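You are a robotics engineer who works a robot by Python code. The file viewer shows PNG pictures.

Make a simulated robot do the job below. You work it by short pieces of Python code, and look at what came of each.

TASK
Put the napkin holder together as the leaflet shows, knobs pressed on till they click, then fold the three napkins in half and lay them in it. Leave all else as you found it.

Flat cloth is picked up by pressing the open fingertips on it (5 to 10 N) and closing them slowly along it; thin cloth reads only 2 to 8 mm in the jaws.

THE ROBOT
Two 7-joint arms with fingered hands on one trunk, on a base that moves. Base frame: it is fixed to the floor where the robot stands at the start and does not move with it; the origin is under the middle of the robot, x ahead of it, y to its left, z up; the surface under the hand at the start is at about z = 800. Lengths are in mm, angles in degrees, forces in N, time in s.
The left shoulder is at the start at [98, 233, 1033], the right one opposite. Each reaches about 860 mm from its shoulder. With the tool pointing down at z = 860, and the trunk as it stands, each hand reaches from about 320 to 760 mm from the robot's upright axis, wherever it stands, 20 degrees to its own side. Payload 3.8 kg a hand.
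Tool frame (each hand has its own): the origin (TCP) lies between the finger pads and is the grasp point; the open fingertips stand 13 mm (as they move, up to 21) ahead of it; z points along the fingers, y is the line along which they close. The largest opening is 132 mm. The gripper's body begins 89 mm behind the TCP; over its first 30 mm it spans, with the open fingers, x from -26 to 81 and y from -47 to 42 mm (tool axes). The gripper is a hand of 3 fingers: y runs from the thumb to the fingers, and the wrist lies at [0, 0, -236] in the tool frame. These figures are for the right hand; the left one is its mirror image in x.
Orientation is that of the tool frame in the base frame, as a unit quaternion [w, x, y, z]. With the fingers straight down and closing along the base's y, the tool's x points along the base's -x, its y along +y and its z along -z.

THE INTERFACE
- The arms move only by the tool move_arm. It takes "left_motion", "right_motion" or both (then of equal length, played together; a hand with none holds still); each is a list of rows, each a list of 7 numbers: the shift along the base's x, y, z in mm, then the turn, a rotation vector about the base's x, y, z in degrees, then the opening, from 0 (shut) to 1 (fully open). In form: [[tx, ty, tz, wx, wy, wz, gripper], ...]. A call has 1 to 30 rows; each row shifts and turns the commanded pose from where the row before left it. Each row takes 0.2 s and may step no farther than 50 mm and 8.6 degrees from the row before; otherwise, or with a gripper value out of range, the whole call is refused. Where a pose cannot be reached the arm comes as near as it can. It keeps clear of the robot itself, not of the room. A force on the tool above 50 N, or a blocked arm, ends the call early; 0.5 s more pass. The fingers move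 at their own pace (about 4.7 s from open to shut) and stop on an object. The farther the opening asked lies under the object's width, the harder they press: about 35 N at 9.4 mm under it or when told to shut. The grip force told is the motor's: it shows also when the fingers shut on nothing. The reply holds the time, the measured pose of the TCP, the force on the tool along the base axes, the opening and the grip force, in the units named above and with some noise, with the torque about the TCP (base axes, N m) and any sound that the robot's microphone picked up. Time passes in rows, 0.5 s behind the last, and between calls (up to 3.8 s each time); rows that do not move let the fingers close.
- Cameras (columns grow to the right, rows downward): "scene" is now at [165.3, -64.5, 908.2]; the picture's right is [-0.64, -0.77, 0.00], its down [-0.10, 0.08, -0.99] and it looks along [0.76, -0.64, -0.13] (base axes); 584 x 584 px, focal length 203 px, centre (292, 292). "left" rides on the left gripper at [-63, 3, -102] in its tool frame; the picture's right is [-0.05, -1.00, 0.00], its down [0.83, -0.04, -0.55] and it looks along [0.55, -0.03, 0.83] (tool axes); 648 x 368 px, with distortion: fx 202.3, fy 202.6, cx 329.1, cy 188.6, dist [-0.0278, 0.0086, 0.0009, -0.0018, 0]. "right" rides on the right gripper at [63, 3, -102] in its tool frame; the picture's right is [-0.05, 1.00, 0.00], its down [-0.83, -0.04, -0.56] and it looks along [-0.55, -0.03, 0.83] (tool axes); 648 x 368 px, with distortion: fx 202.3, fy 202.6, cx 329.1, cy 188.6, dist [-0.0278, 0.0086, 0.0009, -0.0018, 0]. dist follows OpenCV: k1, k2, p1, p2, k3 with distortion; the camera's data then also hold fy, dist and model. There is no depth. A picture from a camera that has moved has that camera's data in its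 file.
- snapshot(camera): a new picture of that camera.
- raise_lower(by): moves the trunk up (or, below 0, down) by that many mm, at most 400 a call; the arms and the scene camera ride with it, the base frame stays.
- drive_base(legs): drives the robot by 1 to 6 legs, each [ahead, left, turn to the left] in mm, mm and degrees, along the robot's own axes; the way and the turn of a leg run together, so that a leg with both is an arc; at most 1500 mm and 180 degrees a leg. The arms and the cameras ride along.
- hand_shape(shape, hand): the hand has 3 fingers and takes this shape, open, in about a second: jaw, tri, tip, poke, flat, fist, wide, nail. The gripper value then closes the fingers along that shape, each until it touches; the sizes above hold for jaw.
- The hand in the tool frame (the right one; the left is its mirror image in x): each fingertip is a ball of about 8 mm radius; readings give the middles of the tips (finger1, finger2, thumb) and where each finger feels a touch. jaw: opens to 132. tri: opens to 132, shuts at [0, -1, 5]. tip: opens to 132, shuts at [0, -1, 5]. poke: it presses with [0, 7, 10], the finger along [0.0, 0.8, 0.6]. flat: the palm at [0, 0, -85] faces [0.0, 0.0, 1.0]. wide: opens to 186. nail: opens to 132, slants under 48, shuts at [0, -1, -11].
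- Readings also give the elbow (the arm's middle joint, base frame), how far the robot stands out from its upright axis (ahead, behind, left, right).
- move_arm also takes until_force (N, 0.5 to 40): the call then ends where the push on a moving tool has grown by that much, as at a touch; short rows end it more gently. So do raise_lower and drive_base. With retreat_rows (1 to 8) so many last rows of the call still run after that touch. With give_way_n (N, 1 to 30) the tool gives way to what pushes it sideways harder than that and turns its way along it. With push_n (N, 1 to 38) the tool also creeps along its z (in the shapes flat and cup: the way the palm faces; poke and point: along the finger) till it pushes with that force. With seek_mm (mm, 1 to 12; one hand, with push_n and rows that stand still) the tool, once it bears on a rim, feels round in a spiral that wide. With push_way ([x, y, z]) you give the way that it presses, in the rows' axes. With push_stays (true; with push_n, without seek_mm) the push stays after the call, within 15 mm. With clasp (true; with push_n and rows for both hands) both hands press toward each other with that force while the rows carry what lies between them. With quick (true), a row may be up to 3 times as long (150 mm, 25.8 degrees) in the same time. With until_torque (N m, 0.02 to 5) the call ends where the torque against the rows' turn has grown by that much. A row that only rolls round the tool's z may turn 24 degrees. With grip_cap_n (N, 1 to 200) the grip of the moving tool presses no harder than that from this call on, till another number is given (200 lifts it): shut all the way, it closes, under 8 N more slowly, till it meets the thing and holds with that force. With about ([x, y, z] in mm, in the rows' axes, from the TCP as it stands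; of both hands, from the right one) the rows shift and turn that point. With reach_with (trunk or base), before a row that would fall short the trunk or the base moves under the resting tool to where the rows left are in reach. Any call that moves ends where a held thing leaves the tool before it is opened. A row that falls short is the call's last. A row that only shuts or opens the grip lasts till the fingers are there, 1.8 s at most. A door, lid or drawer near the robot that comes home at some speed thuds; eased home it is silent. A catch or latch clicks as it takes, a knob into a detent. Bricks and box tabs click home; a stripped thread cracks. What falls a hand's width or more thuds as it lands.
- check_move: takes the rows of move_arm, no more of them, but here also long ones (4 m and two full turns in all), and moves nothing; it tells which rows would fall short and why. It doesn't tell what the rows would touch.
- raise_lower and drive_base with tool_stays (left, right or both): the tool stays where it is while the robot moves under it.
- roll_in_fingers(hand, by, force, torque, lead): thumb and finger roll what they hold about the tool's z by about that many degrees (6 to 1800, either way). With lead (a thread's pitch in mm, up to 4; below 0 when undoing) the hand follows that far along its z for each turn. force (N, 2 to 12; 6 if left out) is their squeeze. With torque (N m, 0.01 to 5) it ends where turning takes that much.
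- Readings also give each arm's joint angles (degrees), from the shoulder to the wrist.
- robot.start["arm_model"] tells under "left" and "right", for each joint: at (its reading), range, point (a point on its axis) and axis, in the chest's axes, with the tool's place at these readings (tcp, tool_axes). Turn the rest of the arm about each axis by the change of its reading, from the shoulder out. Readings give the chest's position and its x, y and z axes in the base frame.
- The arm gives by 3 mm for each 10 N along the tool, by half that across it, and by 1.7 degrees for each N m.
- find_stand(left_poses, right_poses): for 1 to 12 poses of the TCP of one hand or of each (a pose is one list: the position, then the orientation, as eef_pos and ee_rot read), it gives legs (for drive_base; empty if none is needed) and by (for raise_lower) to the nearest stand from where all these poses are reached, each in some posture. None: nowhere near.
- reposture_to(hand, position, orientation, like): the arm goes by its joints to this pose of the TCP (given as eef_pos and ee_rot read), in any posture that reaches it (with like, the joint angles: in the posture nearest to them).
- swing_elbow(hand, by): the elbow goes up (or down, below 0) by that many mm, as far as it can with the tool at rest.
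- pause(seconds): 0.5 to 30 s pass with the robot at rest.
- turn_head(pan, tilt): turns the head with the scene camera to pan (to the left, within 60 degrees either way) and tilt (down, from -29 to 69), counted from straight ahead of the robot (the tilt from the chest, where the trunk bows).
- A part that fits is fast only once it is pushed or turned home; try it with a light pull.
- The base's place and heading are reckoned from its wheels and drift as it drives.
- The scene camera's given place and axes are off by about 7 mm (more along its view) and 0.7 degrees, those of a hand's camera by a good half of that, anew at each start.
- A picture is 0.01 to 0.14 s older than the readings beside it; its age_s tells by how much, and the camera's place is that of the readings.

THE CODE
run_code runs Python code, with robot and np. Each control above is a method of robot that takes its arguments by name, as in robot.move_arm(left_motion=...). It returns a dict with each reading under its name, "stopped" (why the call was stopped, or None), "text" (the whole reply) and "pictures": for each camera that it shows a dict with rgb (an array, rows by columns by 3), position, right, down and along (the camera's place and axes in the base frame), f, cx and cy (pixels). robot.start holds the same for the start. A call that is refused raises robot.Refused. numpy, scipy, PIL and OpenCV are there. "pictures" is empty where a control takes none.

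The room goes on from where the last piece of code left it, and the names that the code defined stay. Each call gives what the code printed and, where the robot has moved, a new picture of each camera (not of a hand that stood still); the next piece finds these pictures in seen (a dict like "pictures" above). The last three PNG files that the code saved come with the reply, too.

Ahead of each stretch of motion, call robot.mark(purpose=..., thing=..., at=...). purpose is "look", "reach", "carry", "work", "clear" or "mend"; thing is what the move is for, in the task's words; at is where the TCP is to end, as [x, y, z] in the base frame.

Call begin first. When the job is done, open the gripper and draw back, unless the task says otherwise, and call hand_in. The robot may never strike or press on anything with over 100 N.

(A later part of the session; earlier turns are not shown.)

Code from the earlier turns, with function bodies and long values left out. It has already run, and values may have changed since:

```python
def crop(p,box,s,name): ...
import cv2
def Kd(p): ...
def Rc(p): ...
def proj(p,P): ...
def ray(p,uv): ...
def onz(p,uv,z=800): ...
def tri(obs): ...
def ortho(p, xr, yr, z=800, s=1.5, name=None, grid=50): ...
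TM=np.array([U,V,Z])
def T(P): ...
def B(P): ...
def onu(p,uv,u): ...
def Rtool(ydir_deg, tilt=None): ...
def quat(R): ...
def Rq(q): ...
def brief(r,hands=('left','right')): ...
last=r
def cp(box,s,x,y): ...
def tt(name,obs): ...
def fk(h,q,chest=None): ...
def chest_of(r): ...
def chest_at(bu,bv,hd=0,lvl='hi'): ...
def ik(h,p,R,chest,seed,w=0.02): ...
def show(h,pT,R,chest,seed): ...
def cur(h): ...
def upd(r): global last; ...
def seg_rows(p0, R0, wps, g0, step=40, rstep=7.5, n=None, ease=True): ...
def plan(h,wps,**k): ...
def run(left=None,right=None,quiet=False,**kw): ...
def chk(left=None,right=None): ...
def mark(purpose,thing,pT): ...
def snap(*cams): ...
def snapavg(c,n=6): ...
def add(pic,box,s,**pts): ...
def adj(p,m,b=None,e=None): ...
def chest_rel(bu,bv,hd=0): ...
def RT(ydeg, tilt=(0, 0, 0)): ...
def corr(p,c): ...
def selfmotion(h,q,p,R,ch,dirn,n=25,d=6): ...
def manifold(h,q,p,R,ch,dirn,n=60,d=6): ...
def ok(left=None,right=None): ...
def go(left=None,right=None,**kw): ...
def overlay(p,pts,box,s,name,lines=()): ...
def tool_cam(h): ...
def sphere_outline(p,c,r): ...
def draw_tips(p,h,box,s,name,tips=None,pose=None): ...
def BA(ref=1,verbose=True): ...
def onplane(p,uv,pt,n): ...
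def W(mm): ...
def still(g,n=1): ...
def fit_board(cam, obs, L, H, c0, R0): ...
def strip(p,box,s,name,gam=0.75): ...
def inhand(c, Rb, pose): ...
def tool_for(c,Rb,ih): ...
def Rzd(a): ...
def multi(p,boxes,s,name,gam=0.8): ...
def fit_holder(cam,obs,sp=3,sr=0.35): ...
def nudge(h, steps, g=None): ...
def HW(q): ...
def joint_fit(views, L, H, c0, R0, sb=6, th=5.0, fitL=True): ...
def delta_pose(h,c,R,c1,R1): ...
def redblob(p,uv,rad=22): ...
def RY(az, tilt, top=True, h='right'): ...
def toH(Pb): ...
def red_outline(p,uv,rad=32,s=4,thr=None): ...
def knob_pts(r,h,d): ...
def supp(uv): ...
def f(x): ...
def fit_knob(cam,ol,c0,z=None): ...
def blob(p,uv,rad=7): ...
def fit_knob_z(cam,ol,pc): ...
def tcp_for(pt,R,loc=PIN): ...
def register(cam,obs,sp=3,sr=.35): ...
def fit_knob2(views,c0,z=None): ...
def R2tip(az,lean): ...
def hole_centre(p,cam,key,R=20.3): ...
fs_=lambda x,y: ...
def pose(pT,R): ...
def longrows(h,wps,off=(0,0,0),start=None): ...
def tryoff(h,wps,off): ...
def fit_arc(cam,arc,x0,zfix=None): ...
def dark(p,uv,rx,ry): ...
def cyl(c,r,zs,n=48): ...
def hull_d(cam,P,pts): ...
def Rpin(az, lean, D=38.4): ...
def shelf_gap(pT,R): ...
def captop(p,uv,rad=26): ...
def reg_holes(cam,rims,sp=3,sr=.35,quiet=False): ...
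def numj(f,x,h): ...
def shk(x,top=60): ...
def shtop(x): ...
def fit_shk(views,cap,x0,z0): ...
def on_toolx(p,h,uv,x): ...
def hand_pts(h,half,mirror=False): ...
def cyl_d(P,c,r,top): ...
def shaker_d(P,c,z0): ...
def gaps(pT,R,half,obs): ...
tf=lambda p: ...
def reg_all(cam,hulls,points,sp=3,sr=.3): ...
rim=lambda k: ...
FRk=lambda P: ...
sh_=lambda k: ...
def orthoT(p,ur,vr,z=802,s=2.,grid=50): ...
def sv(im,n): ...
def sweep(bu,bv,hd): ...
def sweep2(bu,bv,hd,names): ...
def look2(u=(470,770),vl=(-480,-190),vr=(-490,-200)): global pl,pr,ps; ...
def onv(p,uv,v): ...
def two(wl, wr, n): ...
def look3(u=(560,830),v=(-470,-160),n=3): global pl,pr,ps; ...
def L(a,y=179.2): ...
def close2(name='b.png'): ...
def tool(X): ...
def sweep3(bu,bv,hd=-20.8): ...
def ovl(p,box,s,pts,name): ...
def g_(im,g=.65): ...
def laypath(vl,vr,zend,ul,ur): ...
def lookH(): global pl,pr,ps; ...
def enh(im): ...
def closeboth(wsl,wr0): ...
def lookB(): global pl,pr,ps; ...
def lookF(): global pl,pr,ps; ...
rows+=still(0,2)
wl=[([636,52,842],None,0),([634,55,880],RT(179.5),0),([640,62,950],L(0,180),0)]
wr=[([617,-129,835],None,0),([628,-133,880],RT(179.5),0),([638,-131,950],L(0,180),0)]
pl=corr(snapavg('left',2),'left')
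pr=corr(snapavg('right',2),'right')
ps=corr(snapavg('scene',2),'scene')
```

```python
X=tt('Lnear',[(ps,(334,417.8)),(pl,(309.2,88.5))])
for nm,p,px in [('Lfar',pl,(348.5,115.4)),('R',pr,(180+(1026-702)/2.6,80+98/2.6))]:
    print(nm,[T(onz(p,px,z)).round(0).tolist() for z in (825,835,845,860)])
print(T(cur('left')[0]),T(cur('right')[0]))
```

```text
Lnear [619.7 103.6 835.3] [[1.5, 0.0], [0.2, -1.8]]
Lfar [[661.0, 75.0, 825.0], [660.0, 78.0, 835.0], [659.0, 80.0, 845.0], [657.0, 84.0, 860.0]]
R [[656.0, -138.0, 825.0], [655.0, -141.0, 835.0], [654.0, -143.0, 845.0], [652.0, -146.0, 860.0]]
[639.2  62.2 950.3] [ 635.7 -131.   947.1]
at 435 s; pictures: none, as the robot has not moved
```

```python
vl,vr=321.5,128
wl=[([665,215,970],L(2,180),0),([725,305,988],L(8,180),0),([795,vl,993],L(15,180),0),([870,vl,987],L(23,180),0),([930,vl,968],L(28,180),0),([955,vl,948],L(29,180),0)]
wr=[([662,21.5,970],L(3,180),0),([722,111.5,988],L(10,180),0),([790,vr,993],L(22,180),0),([862,vr,987],L(35,180),0),([920,vr,968],L(44,180),0),([942,vr,948],L(45,180),0)]
print([shelf_gap(p,R) for p,R,g in wr])
mark('carry','teal napkin',wl[-1][0])
r=go(**two(wl,wr,(4,3,3,3,3,3)))
for i in range(2): robot.snapshot(camera='scene')
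lookB()
```

```text
[np.float64(191.5), np.float64(142.9), np.float64(95.2), np.float64(47.9), np.float64(27.4), np.float64(28.0)]
t 439.5 stopped None base [295.8, 55.4, -21.1] chest [304.7, 49.9, 1149.5] out [730.0, 280.0, 430.0, 340.0] travel [-444.0, 37.0]
left T [955.9 320.9 948.4] F [-0.1 -0.1 -0.3] tq [-0.03, -0.02, 0.0] w 2.7 g 13.7 j [94.7, 48.7, -68.2, 74.0, -113.0, 71.0, 48.6] el [ 612.6  515.5 1151. ]
right T [942.7 127.3 947.3] F [ 0.2 -1.7  1.5] tq [0.28, 0.12, 0.23] w 2.9 g 14.4 j [96.7, 33.4, -73.2, 80.4, -137.8, 71.6, 75.3] el [ 629.9 -132.4 1131. ]
  > left joints allow a turn about the tool's z of: [220.0, -130.0]
  > right joints allow a turn about the tool's z of: [120.0, -280.0]
at 440 s; pictures: scene, right, left, b.png, c.png
```

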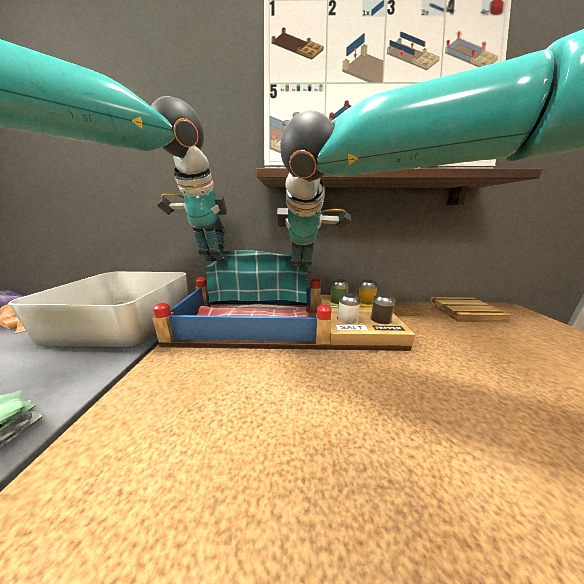

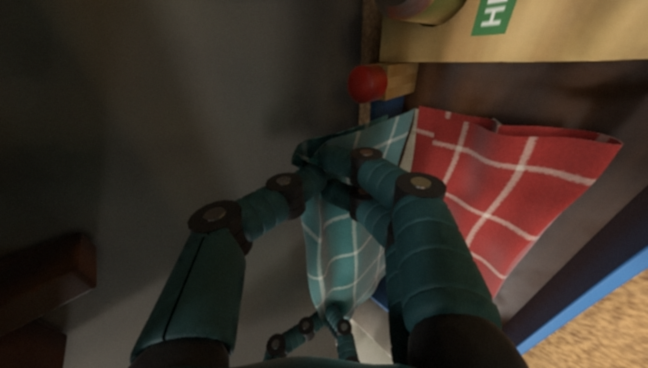

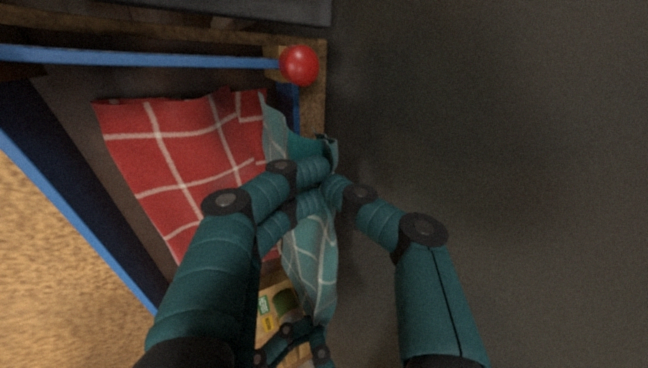

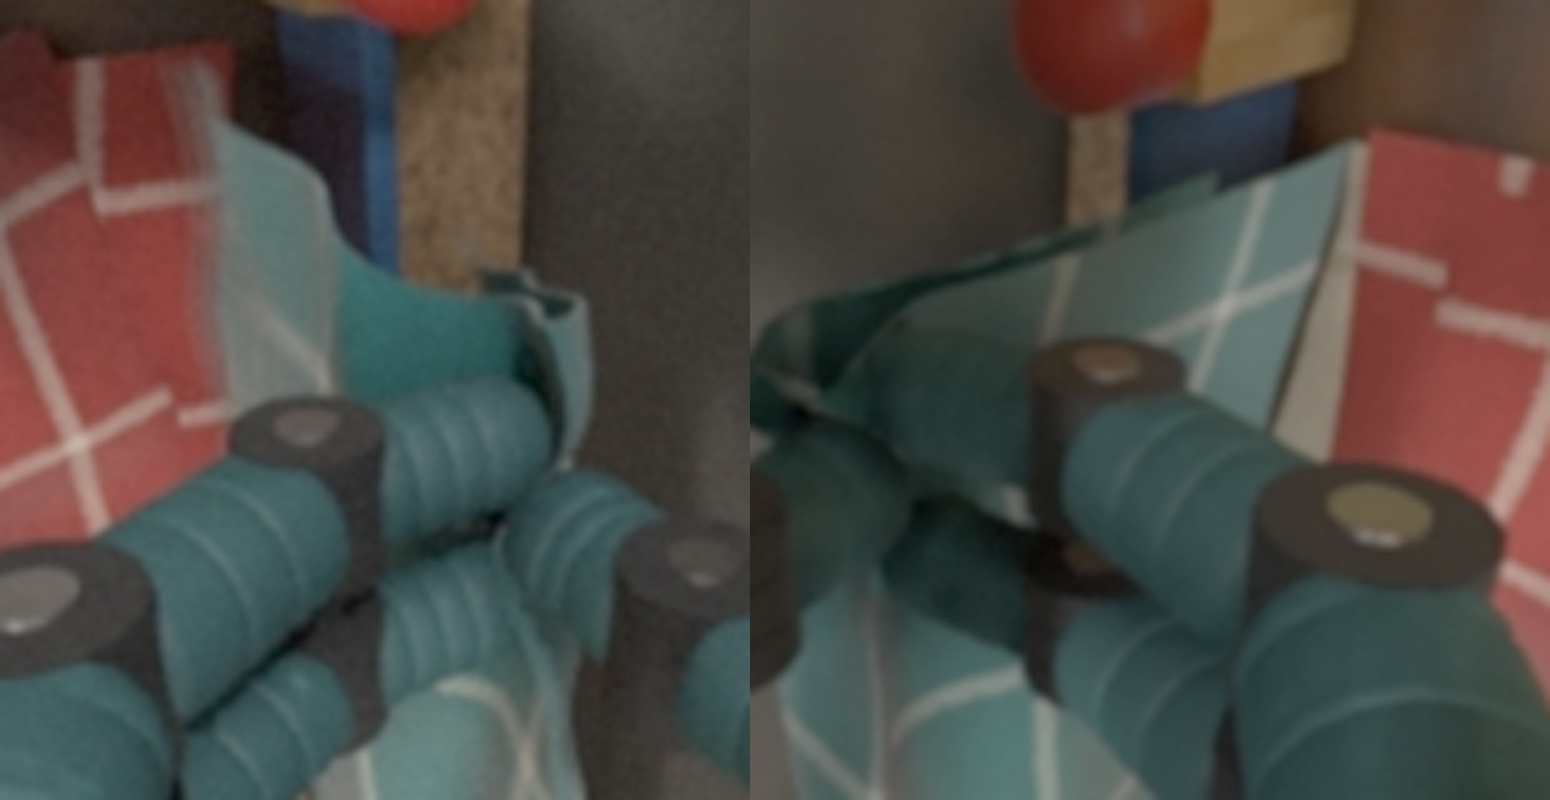

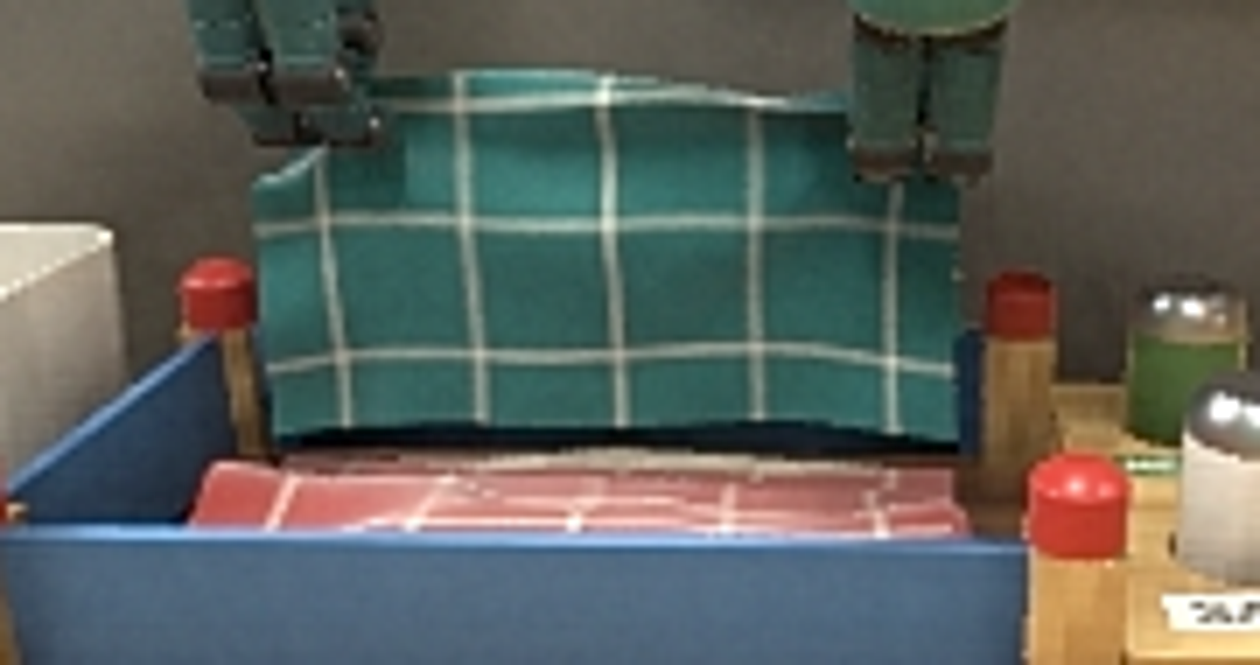

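```python
wl=[([941,vl,937],L(26,180),0),([916,vl,917],L(22,180),0),([889,vl,894],L(17,180),0),([867,vl,875],L(12,180),0),([852,vl,866],L(9,180),0)]
wr=[([931,vr,937],L(40,180),0),([908,vr,917],L(31,180),0),([884,vr,894],L(22,180),0),([863,vr,875],L(14,180),0),([848,vr,866],L(9,180),0)]
print([shelf_gap(p,R) for p,R,g in wr])
mark('carry','teal napkin',wl[-1][0])
r=go(**two(wl,wr,(2,2,2,2,2)))
lookH()
```

```text
[np.float64(30.6), np.float64(36.0), np.float64(39.8), np.float64(37.7), np.float64(35.1)]
t 442.8 stopped None base [295.8, 55.4, -21.1] chest [304.7, 49.9, 1149.5] out [640.0, 280.0, 450.0, 320.0] travel [-444.0, 37.0]
left T [851.4 322.  865.4] F [ 0.4 -0.2 -0.1] tq [0.01, 0.07, 0.0] w 2.7 g 14.2 j [88.3, 50.2, -69.0, 81.5, -102.2, 80.3, 50.5] el [ 603.3  532.2 1122. ]
right T [848.1 128.2 866.1] F [ 0.1 -0.5  0.5] tq [0.13, -0.01, 0.02] w 2.7 g 13.8 j [93.8, 27.9, -67.9, 68.1, -107.5, 84.9, 59.3] el [ 629.2 -108.  1108. ]
  > left joints allow a turn about the tool's z of: [220.0, -120.0]
  > right joints allow a turn about the tool's z of: [130.0, -230.0]
at 443 s; pictures: scene, right, left, a.png, b.png
```

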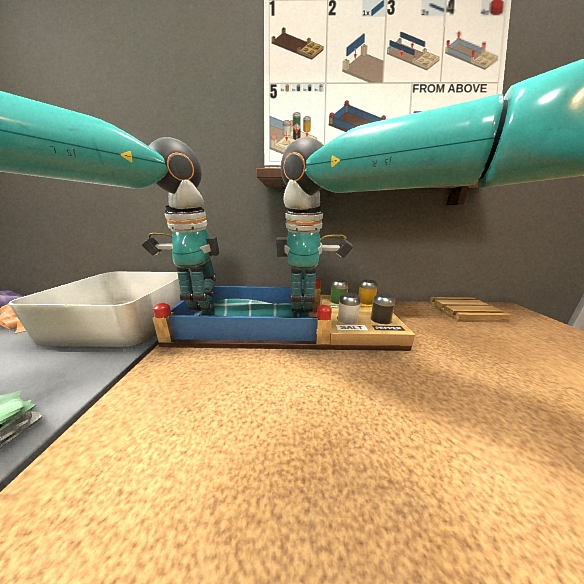

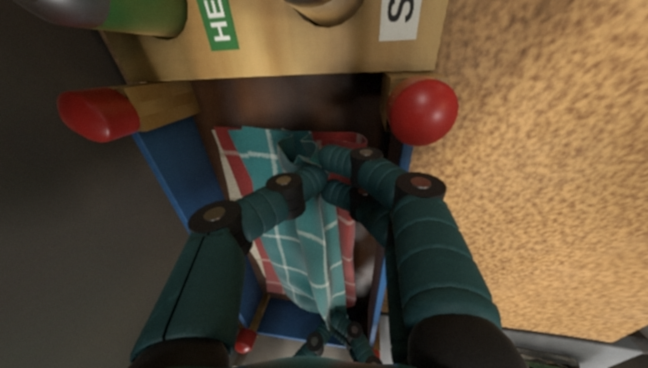

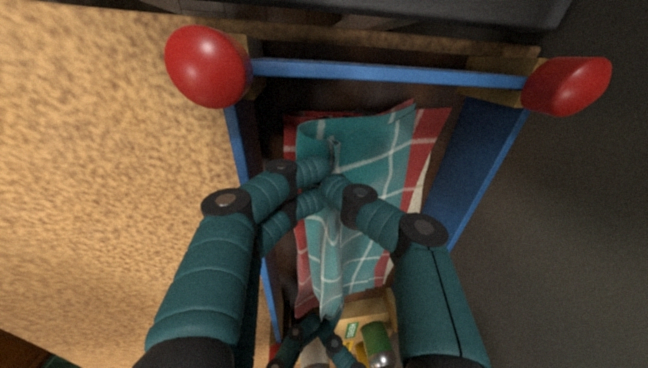

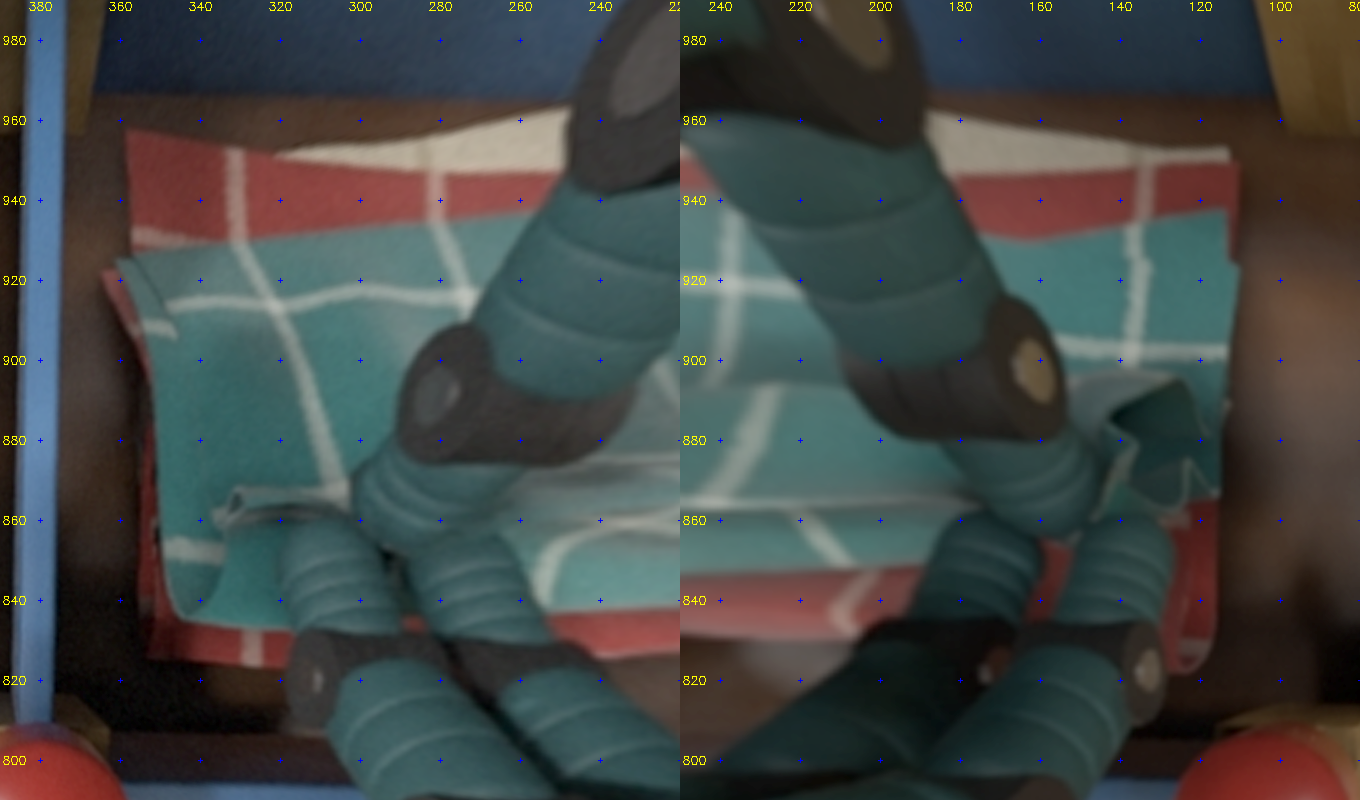

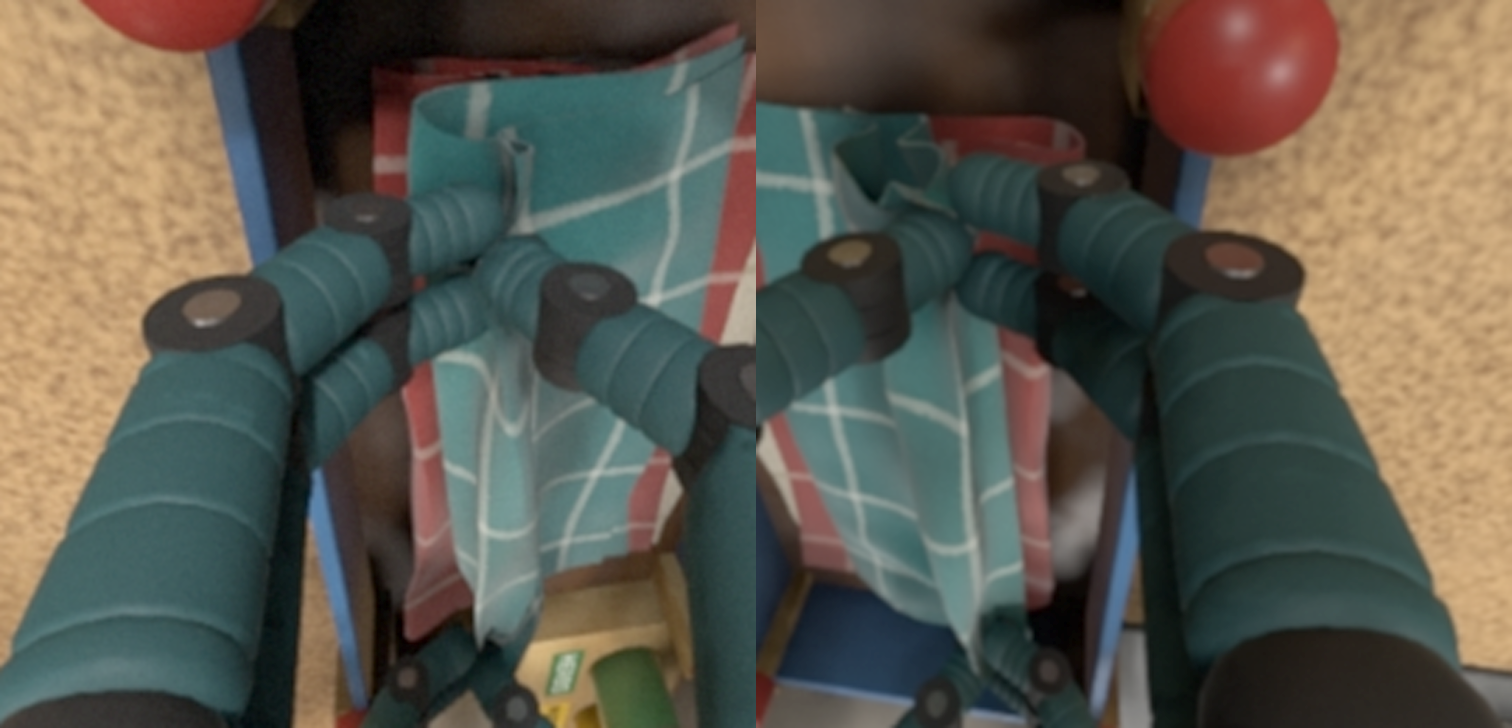

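```python
wl=[([838,vl+4,870],L(5,180),0)]; wr=[([826,vr+1,872],L(4,180),0)]
mark('work','teal napkin',wl[-1][0])
r=go(**two(wl,wr,(3,)))
lookH()
```

```text
t 444.1 stopped None base [295.8, 55.4, -21.1] chest [304.7, 49.9, 1149.5] out [630.0, 280.0, 450.0, 330.0] travel [-444.0, 37.0]
left T [838.7 325.2 870.1] F [ 0.1 -1.5 -0.2] tq [0.0, 0.04, 0.0] w 2.7 g 13.7 j [88.6, 50.6, -68.5, 81.3, -99.0, 83.2, 49.4] el [ 602.6  534.  1125.2]
right T [826.  129.6 872.5] F [0.4 0.9 0.2] tq [0.11, 0.02, 0.0] w 2.7 g 13.7 j [93.9, 28.3, -66.8, 69.3, -103.7, 88.6, 59.6] el [ 630.  -109.9 1110. ]
  > left joints allow a turn about the tool's z of: [220.0, -120.0]
  > right joints allow a turn about the tool's z of: [130.0, -230.0]
at 444 s; pictures: scene, right, left, a.png, b.png
```

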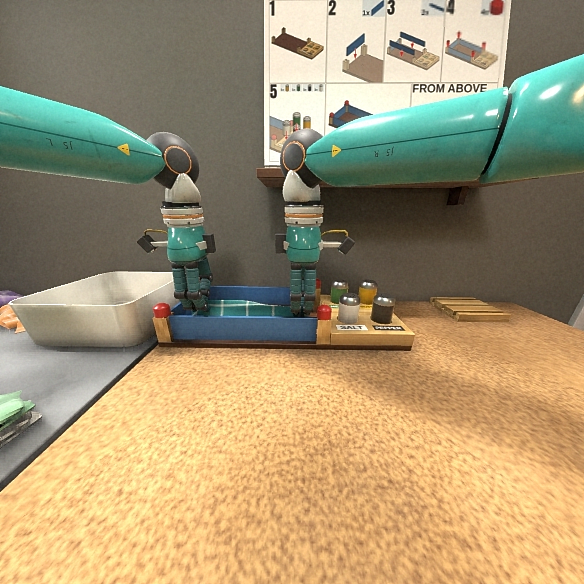

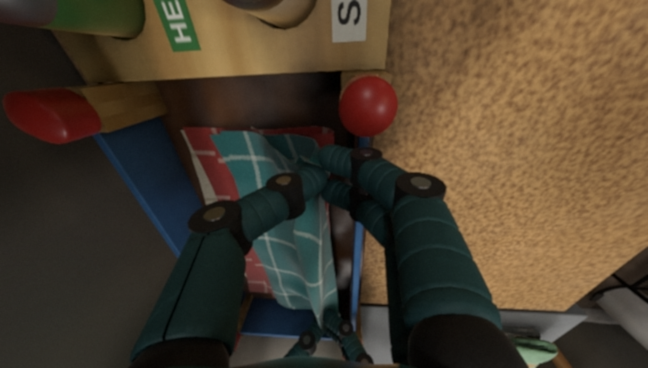

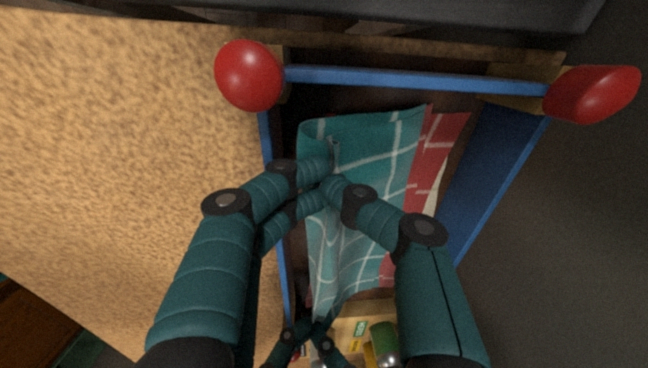

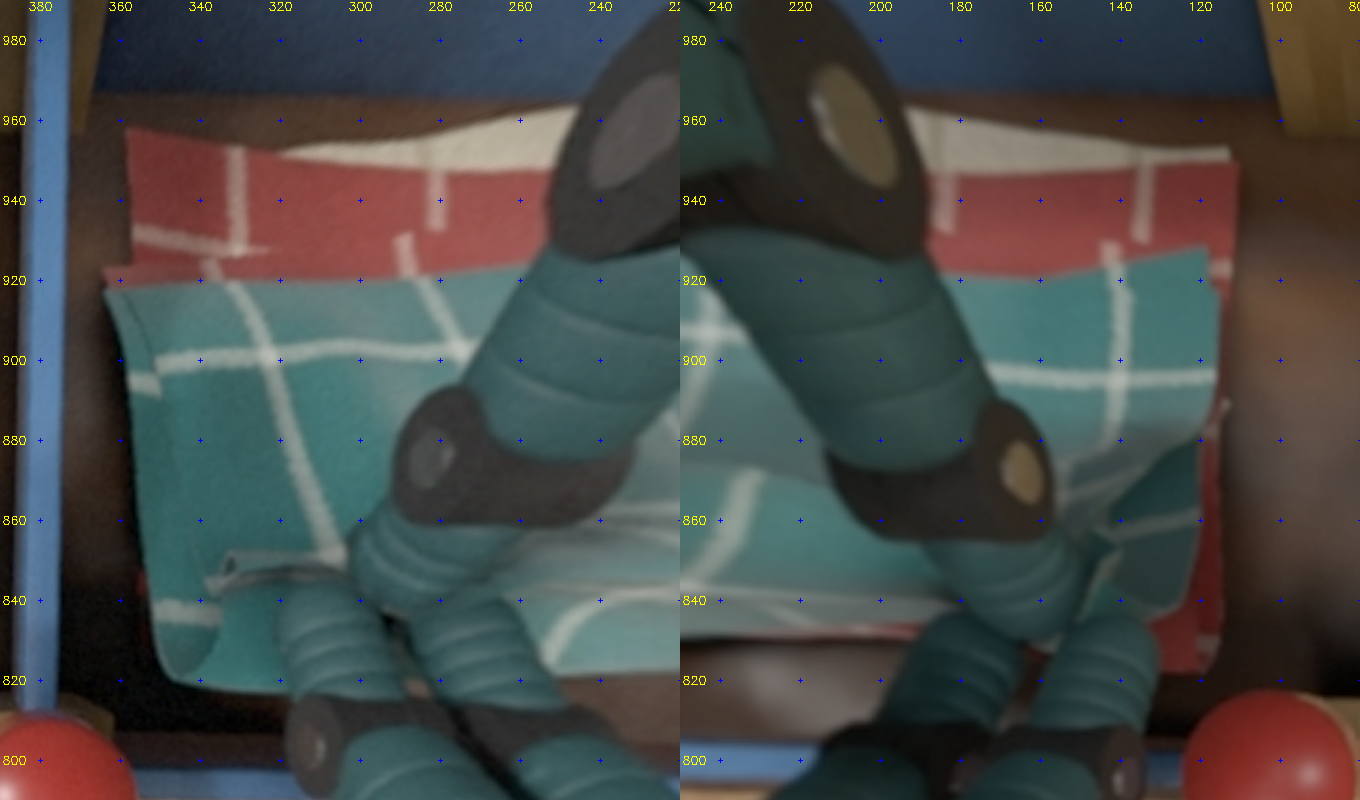

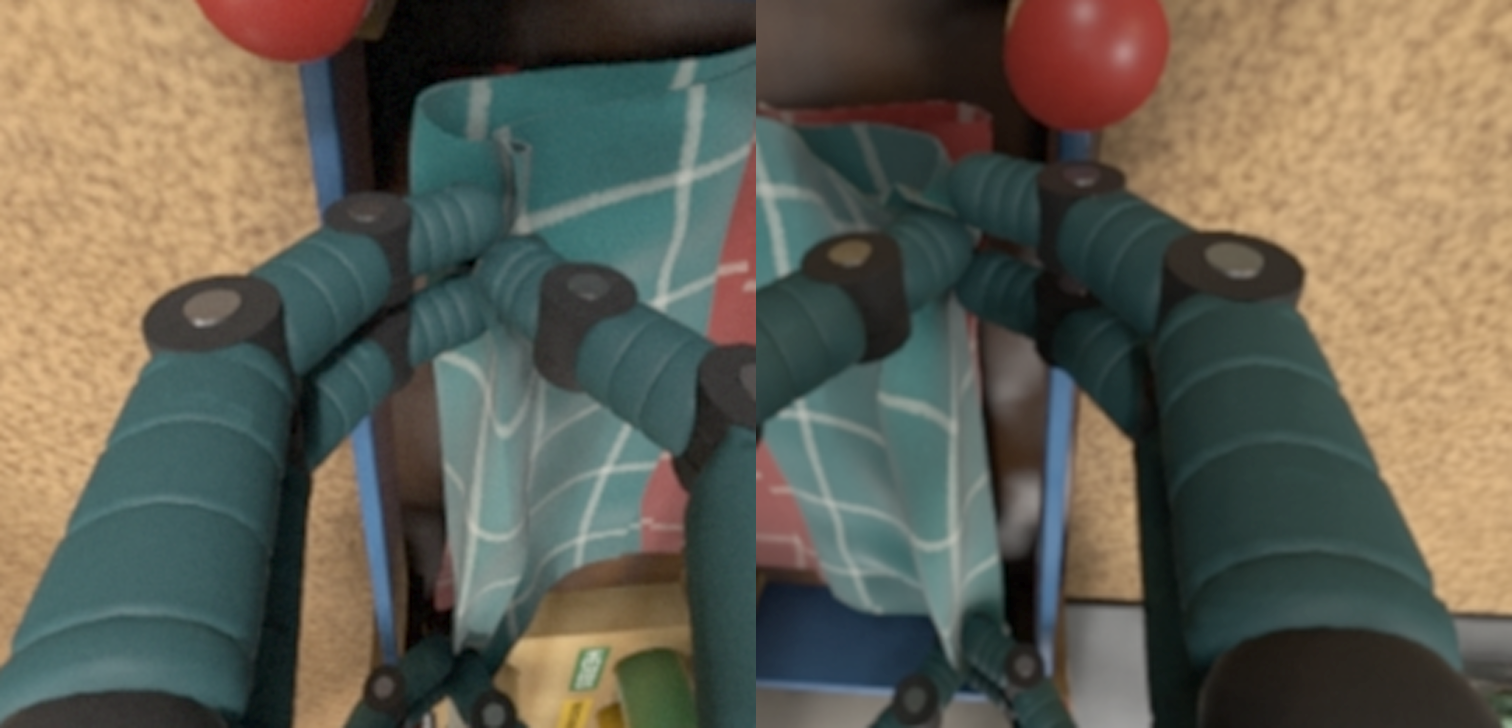

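```python
wl=[([839,vl+4,872],L(5,180),W(16)),([840,vl+4,884],L(5,180),W(30)),([832,vl+6,915],L(7,180),W(46))]
wr=[([828,vr+2,874],L(4,180),W(16)),([830,vr+3,886],L(5,180),W(30)),([826,vr+8,915],L(8,180),W(46))]
mark('clear','teal napkin',wl[-1][0])
r=go(**two(wl,wr,(3,2,3)))
lookF()
```

```text
t 446.2 stopped None base [295.8, 55.4, -21.1] chest [304.6, 49.9, 1149.5] out [640.0, 280.0, 460.0, 330.0] travel [-444.0, 37.0]
left T [831.6 327.4 914.8] F [-0.1  0.3  0. ] tq [-0.04, 0.02, 0.0] w 44.8 g 0.1 j [91.5, 53.8, -66.7, 86.1, -97.4, 86.7, 51.7] el [ 598.6  544.3 1147.1]
right T [826.2 135.6 914.8] F [-0.  -0.5  0.2] tq [0.07, -0.03, 0.01] w 46.9 g 0.0 j [97.1, 30.1, -65.7, 73.8, -103.8, 90.7, 63.1] el [ 631.7 -114.6 1131.2]
  > left joints allow a turn about the tool's z of: [220.0, -120.0]
  > right joints allow a turn about the tool's z of: [110.0, -230.0]
at 446 s; pictures: scene, right, left, a.png, b.png
```

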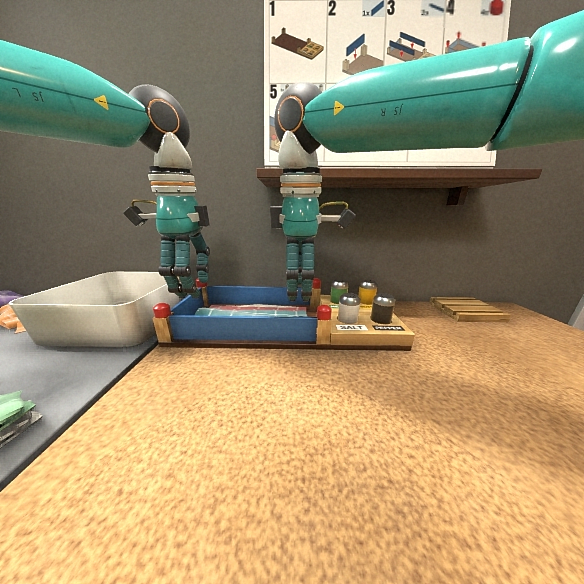

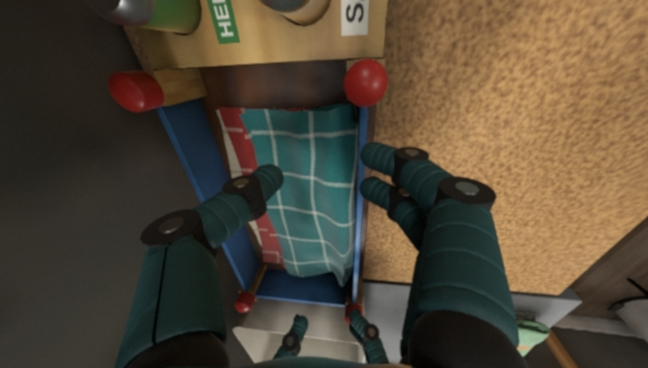

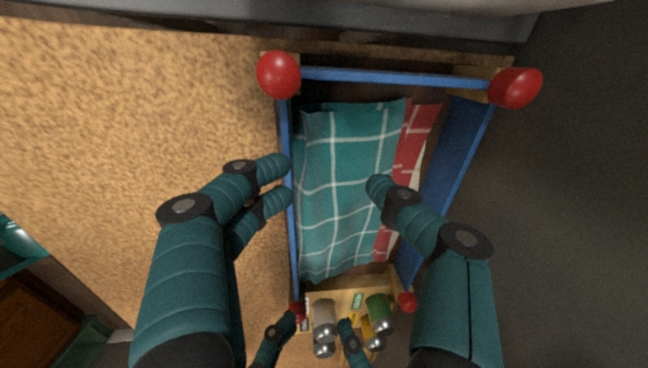

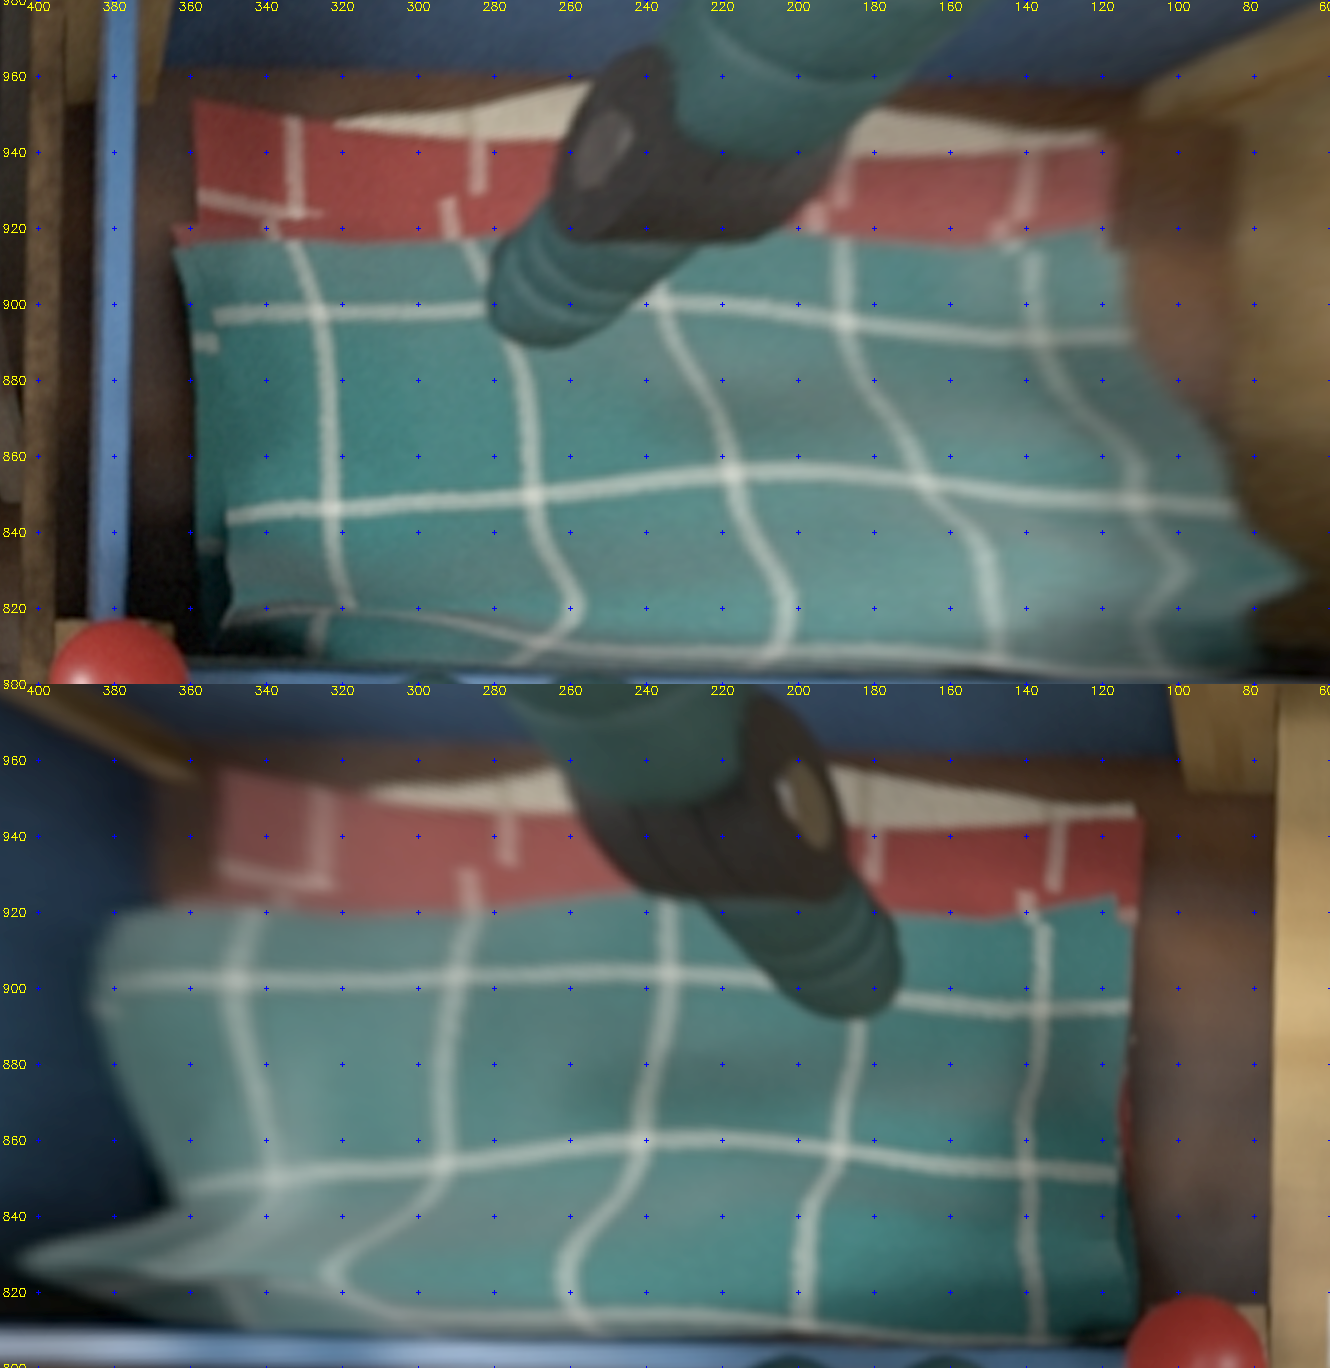

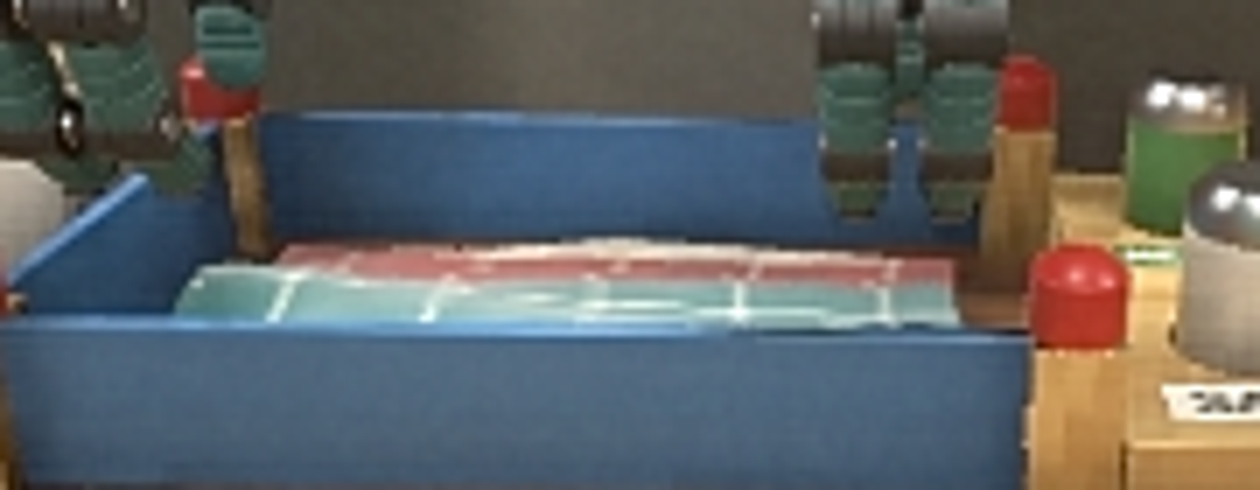

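```python
wl=[([760,345,940],L(10,180),W(80)),([660,385,965],L(14,180),W(115)),([650,390,967],L(14,180),1)]
wr=[([755,105,940],L(10,180),W(80)),([660,-30,965],L(14,180),W(115)),([650,-45,967],L(14,180),1)]
mark('clear','napkin holder',wl[-1][0])
r=go(**two(wl,wr,(5,6,3)))
pl=corr(snapavg('left',6),'left'); pr=corr(snapavg('right',6),'right'); ps=corr(snapavg('scene',8),'scene')
strip(ps,(135,255,430,365),5,'a.png',gam=.9)
strip(ps,(255,0,520,175),5,'b.png',gam=1.0)
sv(np.hstack([g_(cv2.resize(pl['rgb'][60:368,330:560],None,fx=3,fy=3,interpolation=cv2.INTER_CUBIC),.8),g_(cv2.resize(pr['rgb'][60:368,110:340],None,fx=3,fy=3,interpolation=cv2.INTER_CUBIC),.8)]),'c.png')
```

```text
t 449.4 stopped None base [295.8, 55.4, -21.1] chest [304.0, 50.0, 1150.2] out [480.0, 280.0, 580.0, 550.0] travel [-444.0, 37.0]
left T [649.7 390.  967.2] F [ 0.   0.  -0.3] tq [0.02, 0.0, 0.01] w 132.1 g 0.1 j [84.9, 86.0, -58.4, 137.2, -94.2, 83.6, 72.6] el [ 475.5  666.1 1201.8]
right T [649.  -46.  967.5] F [ 0.3 -0.7  0.6] tq [0.14, 0.04, 0.03] w 131.3 g 0.0 j [83.4, 73.7, -53.2, 135.9, -96.8, 92.9, 80.4] el [ 517.4 -332.  1167.9]
  > left joints allow a turn about the tool's z of: [240.0, -100.0]
  > right joints allow a turn about the tool's z of: [90.0, -250.0]
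at 449 s; pictures: scene, right, left, a.png, b.png, c.png
```

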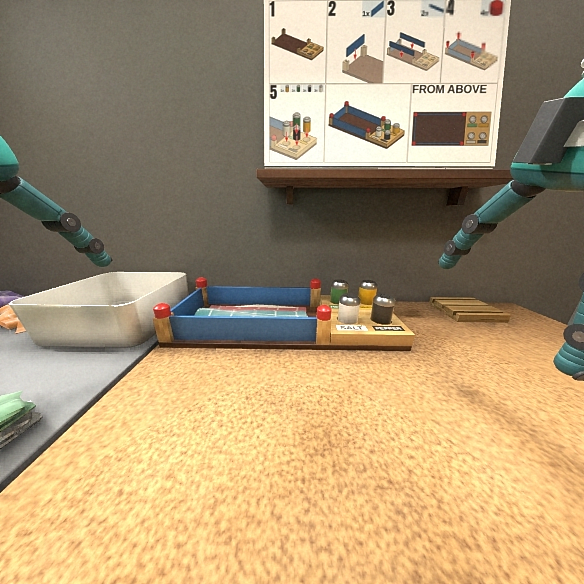

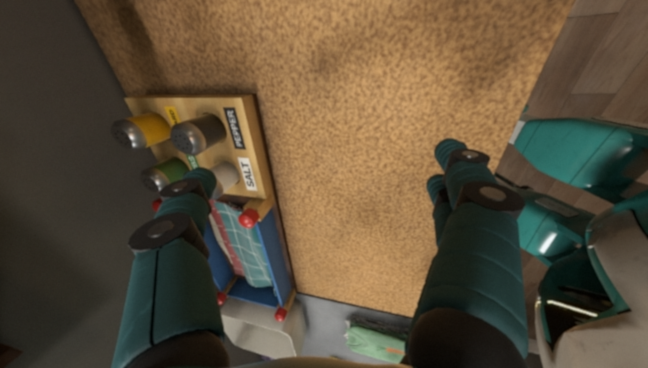

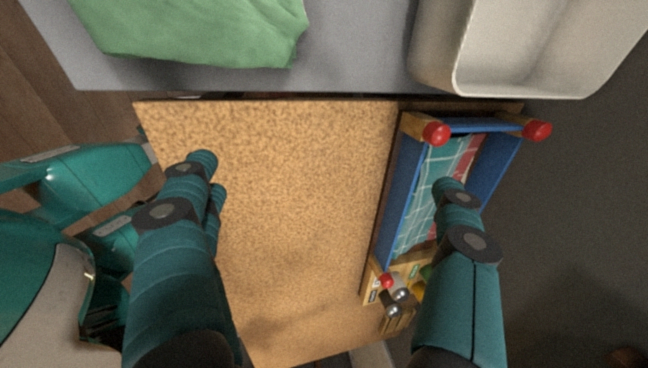

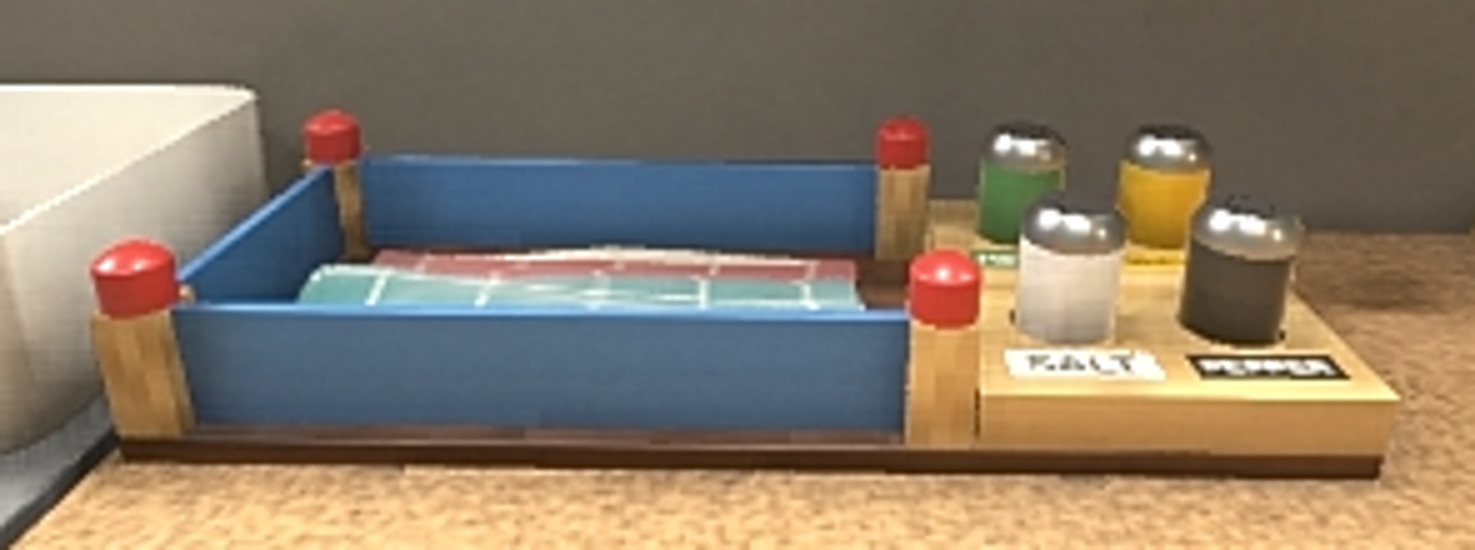

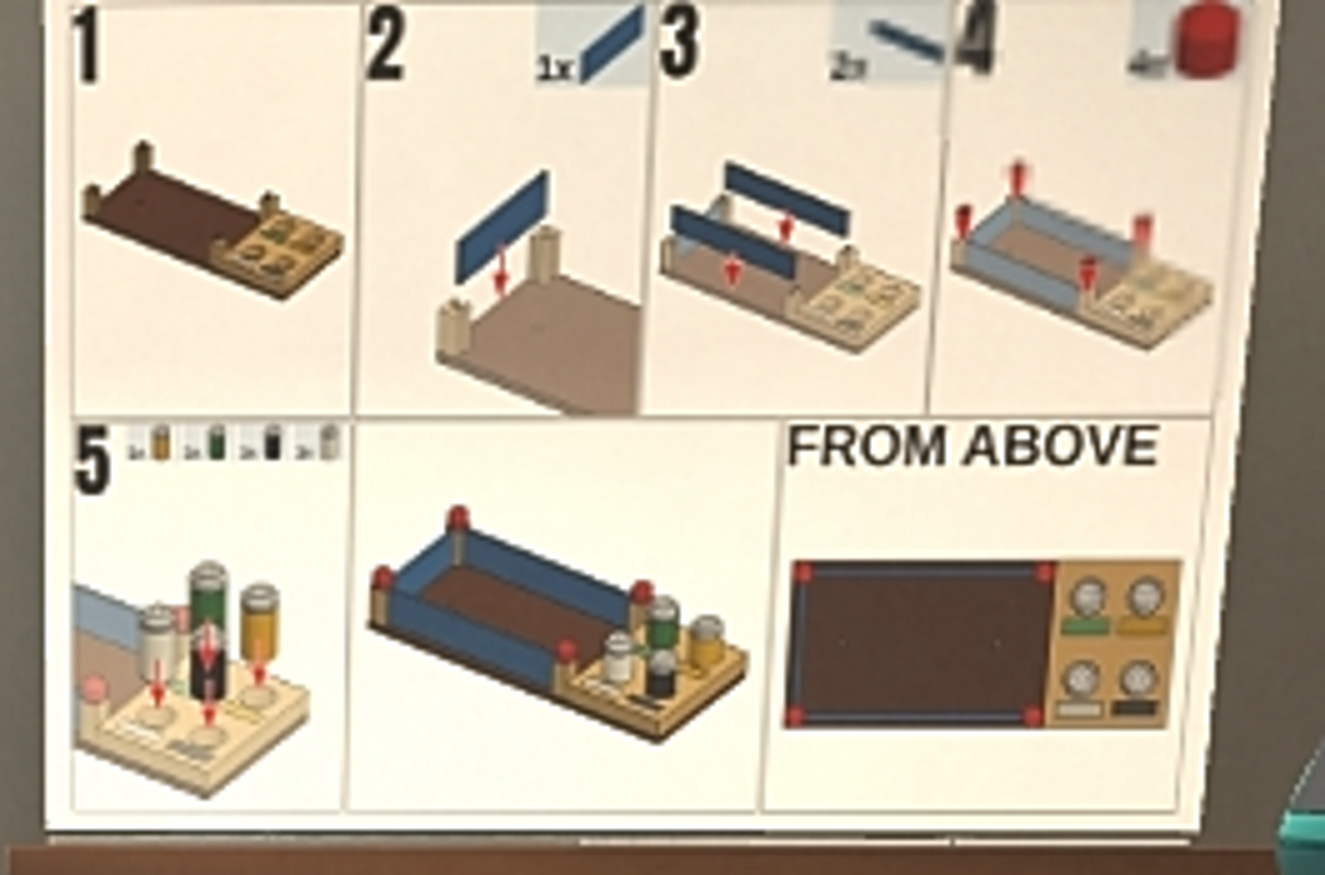

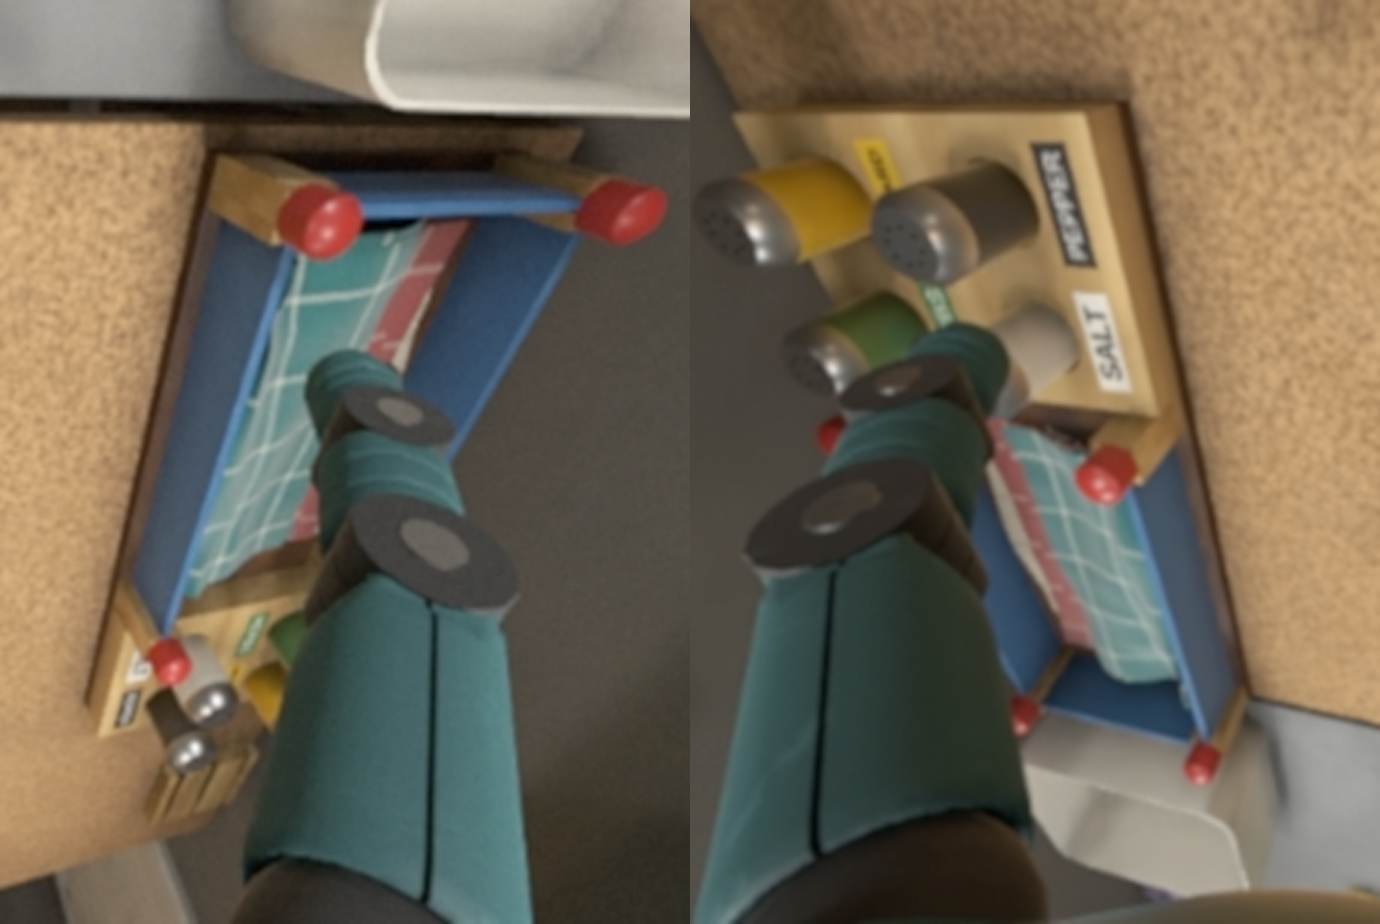

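Request:
hand_in()

```text
Handed in.
```

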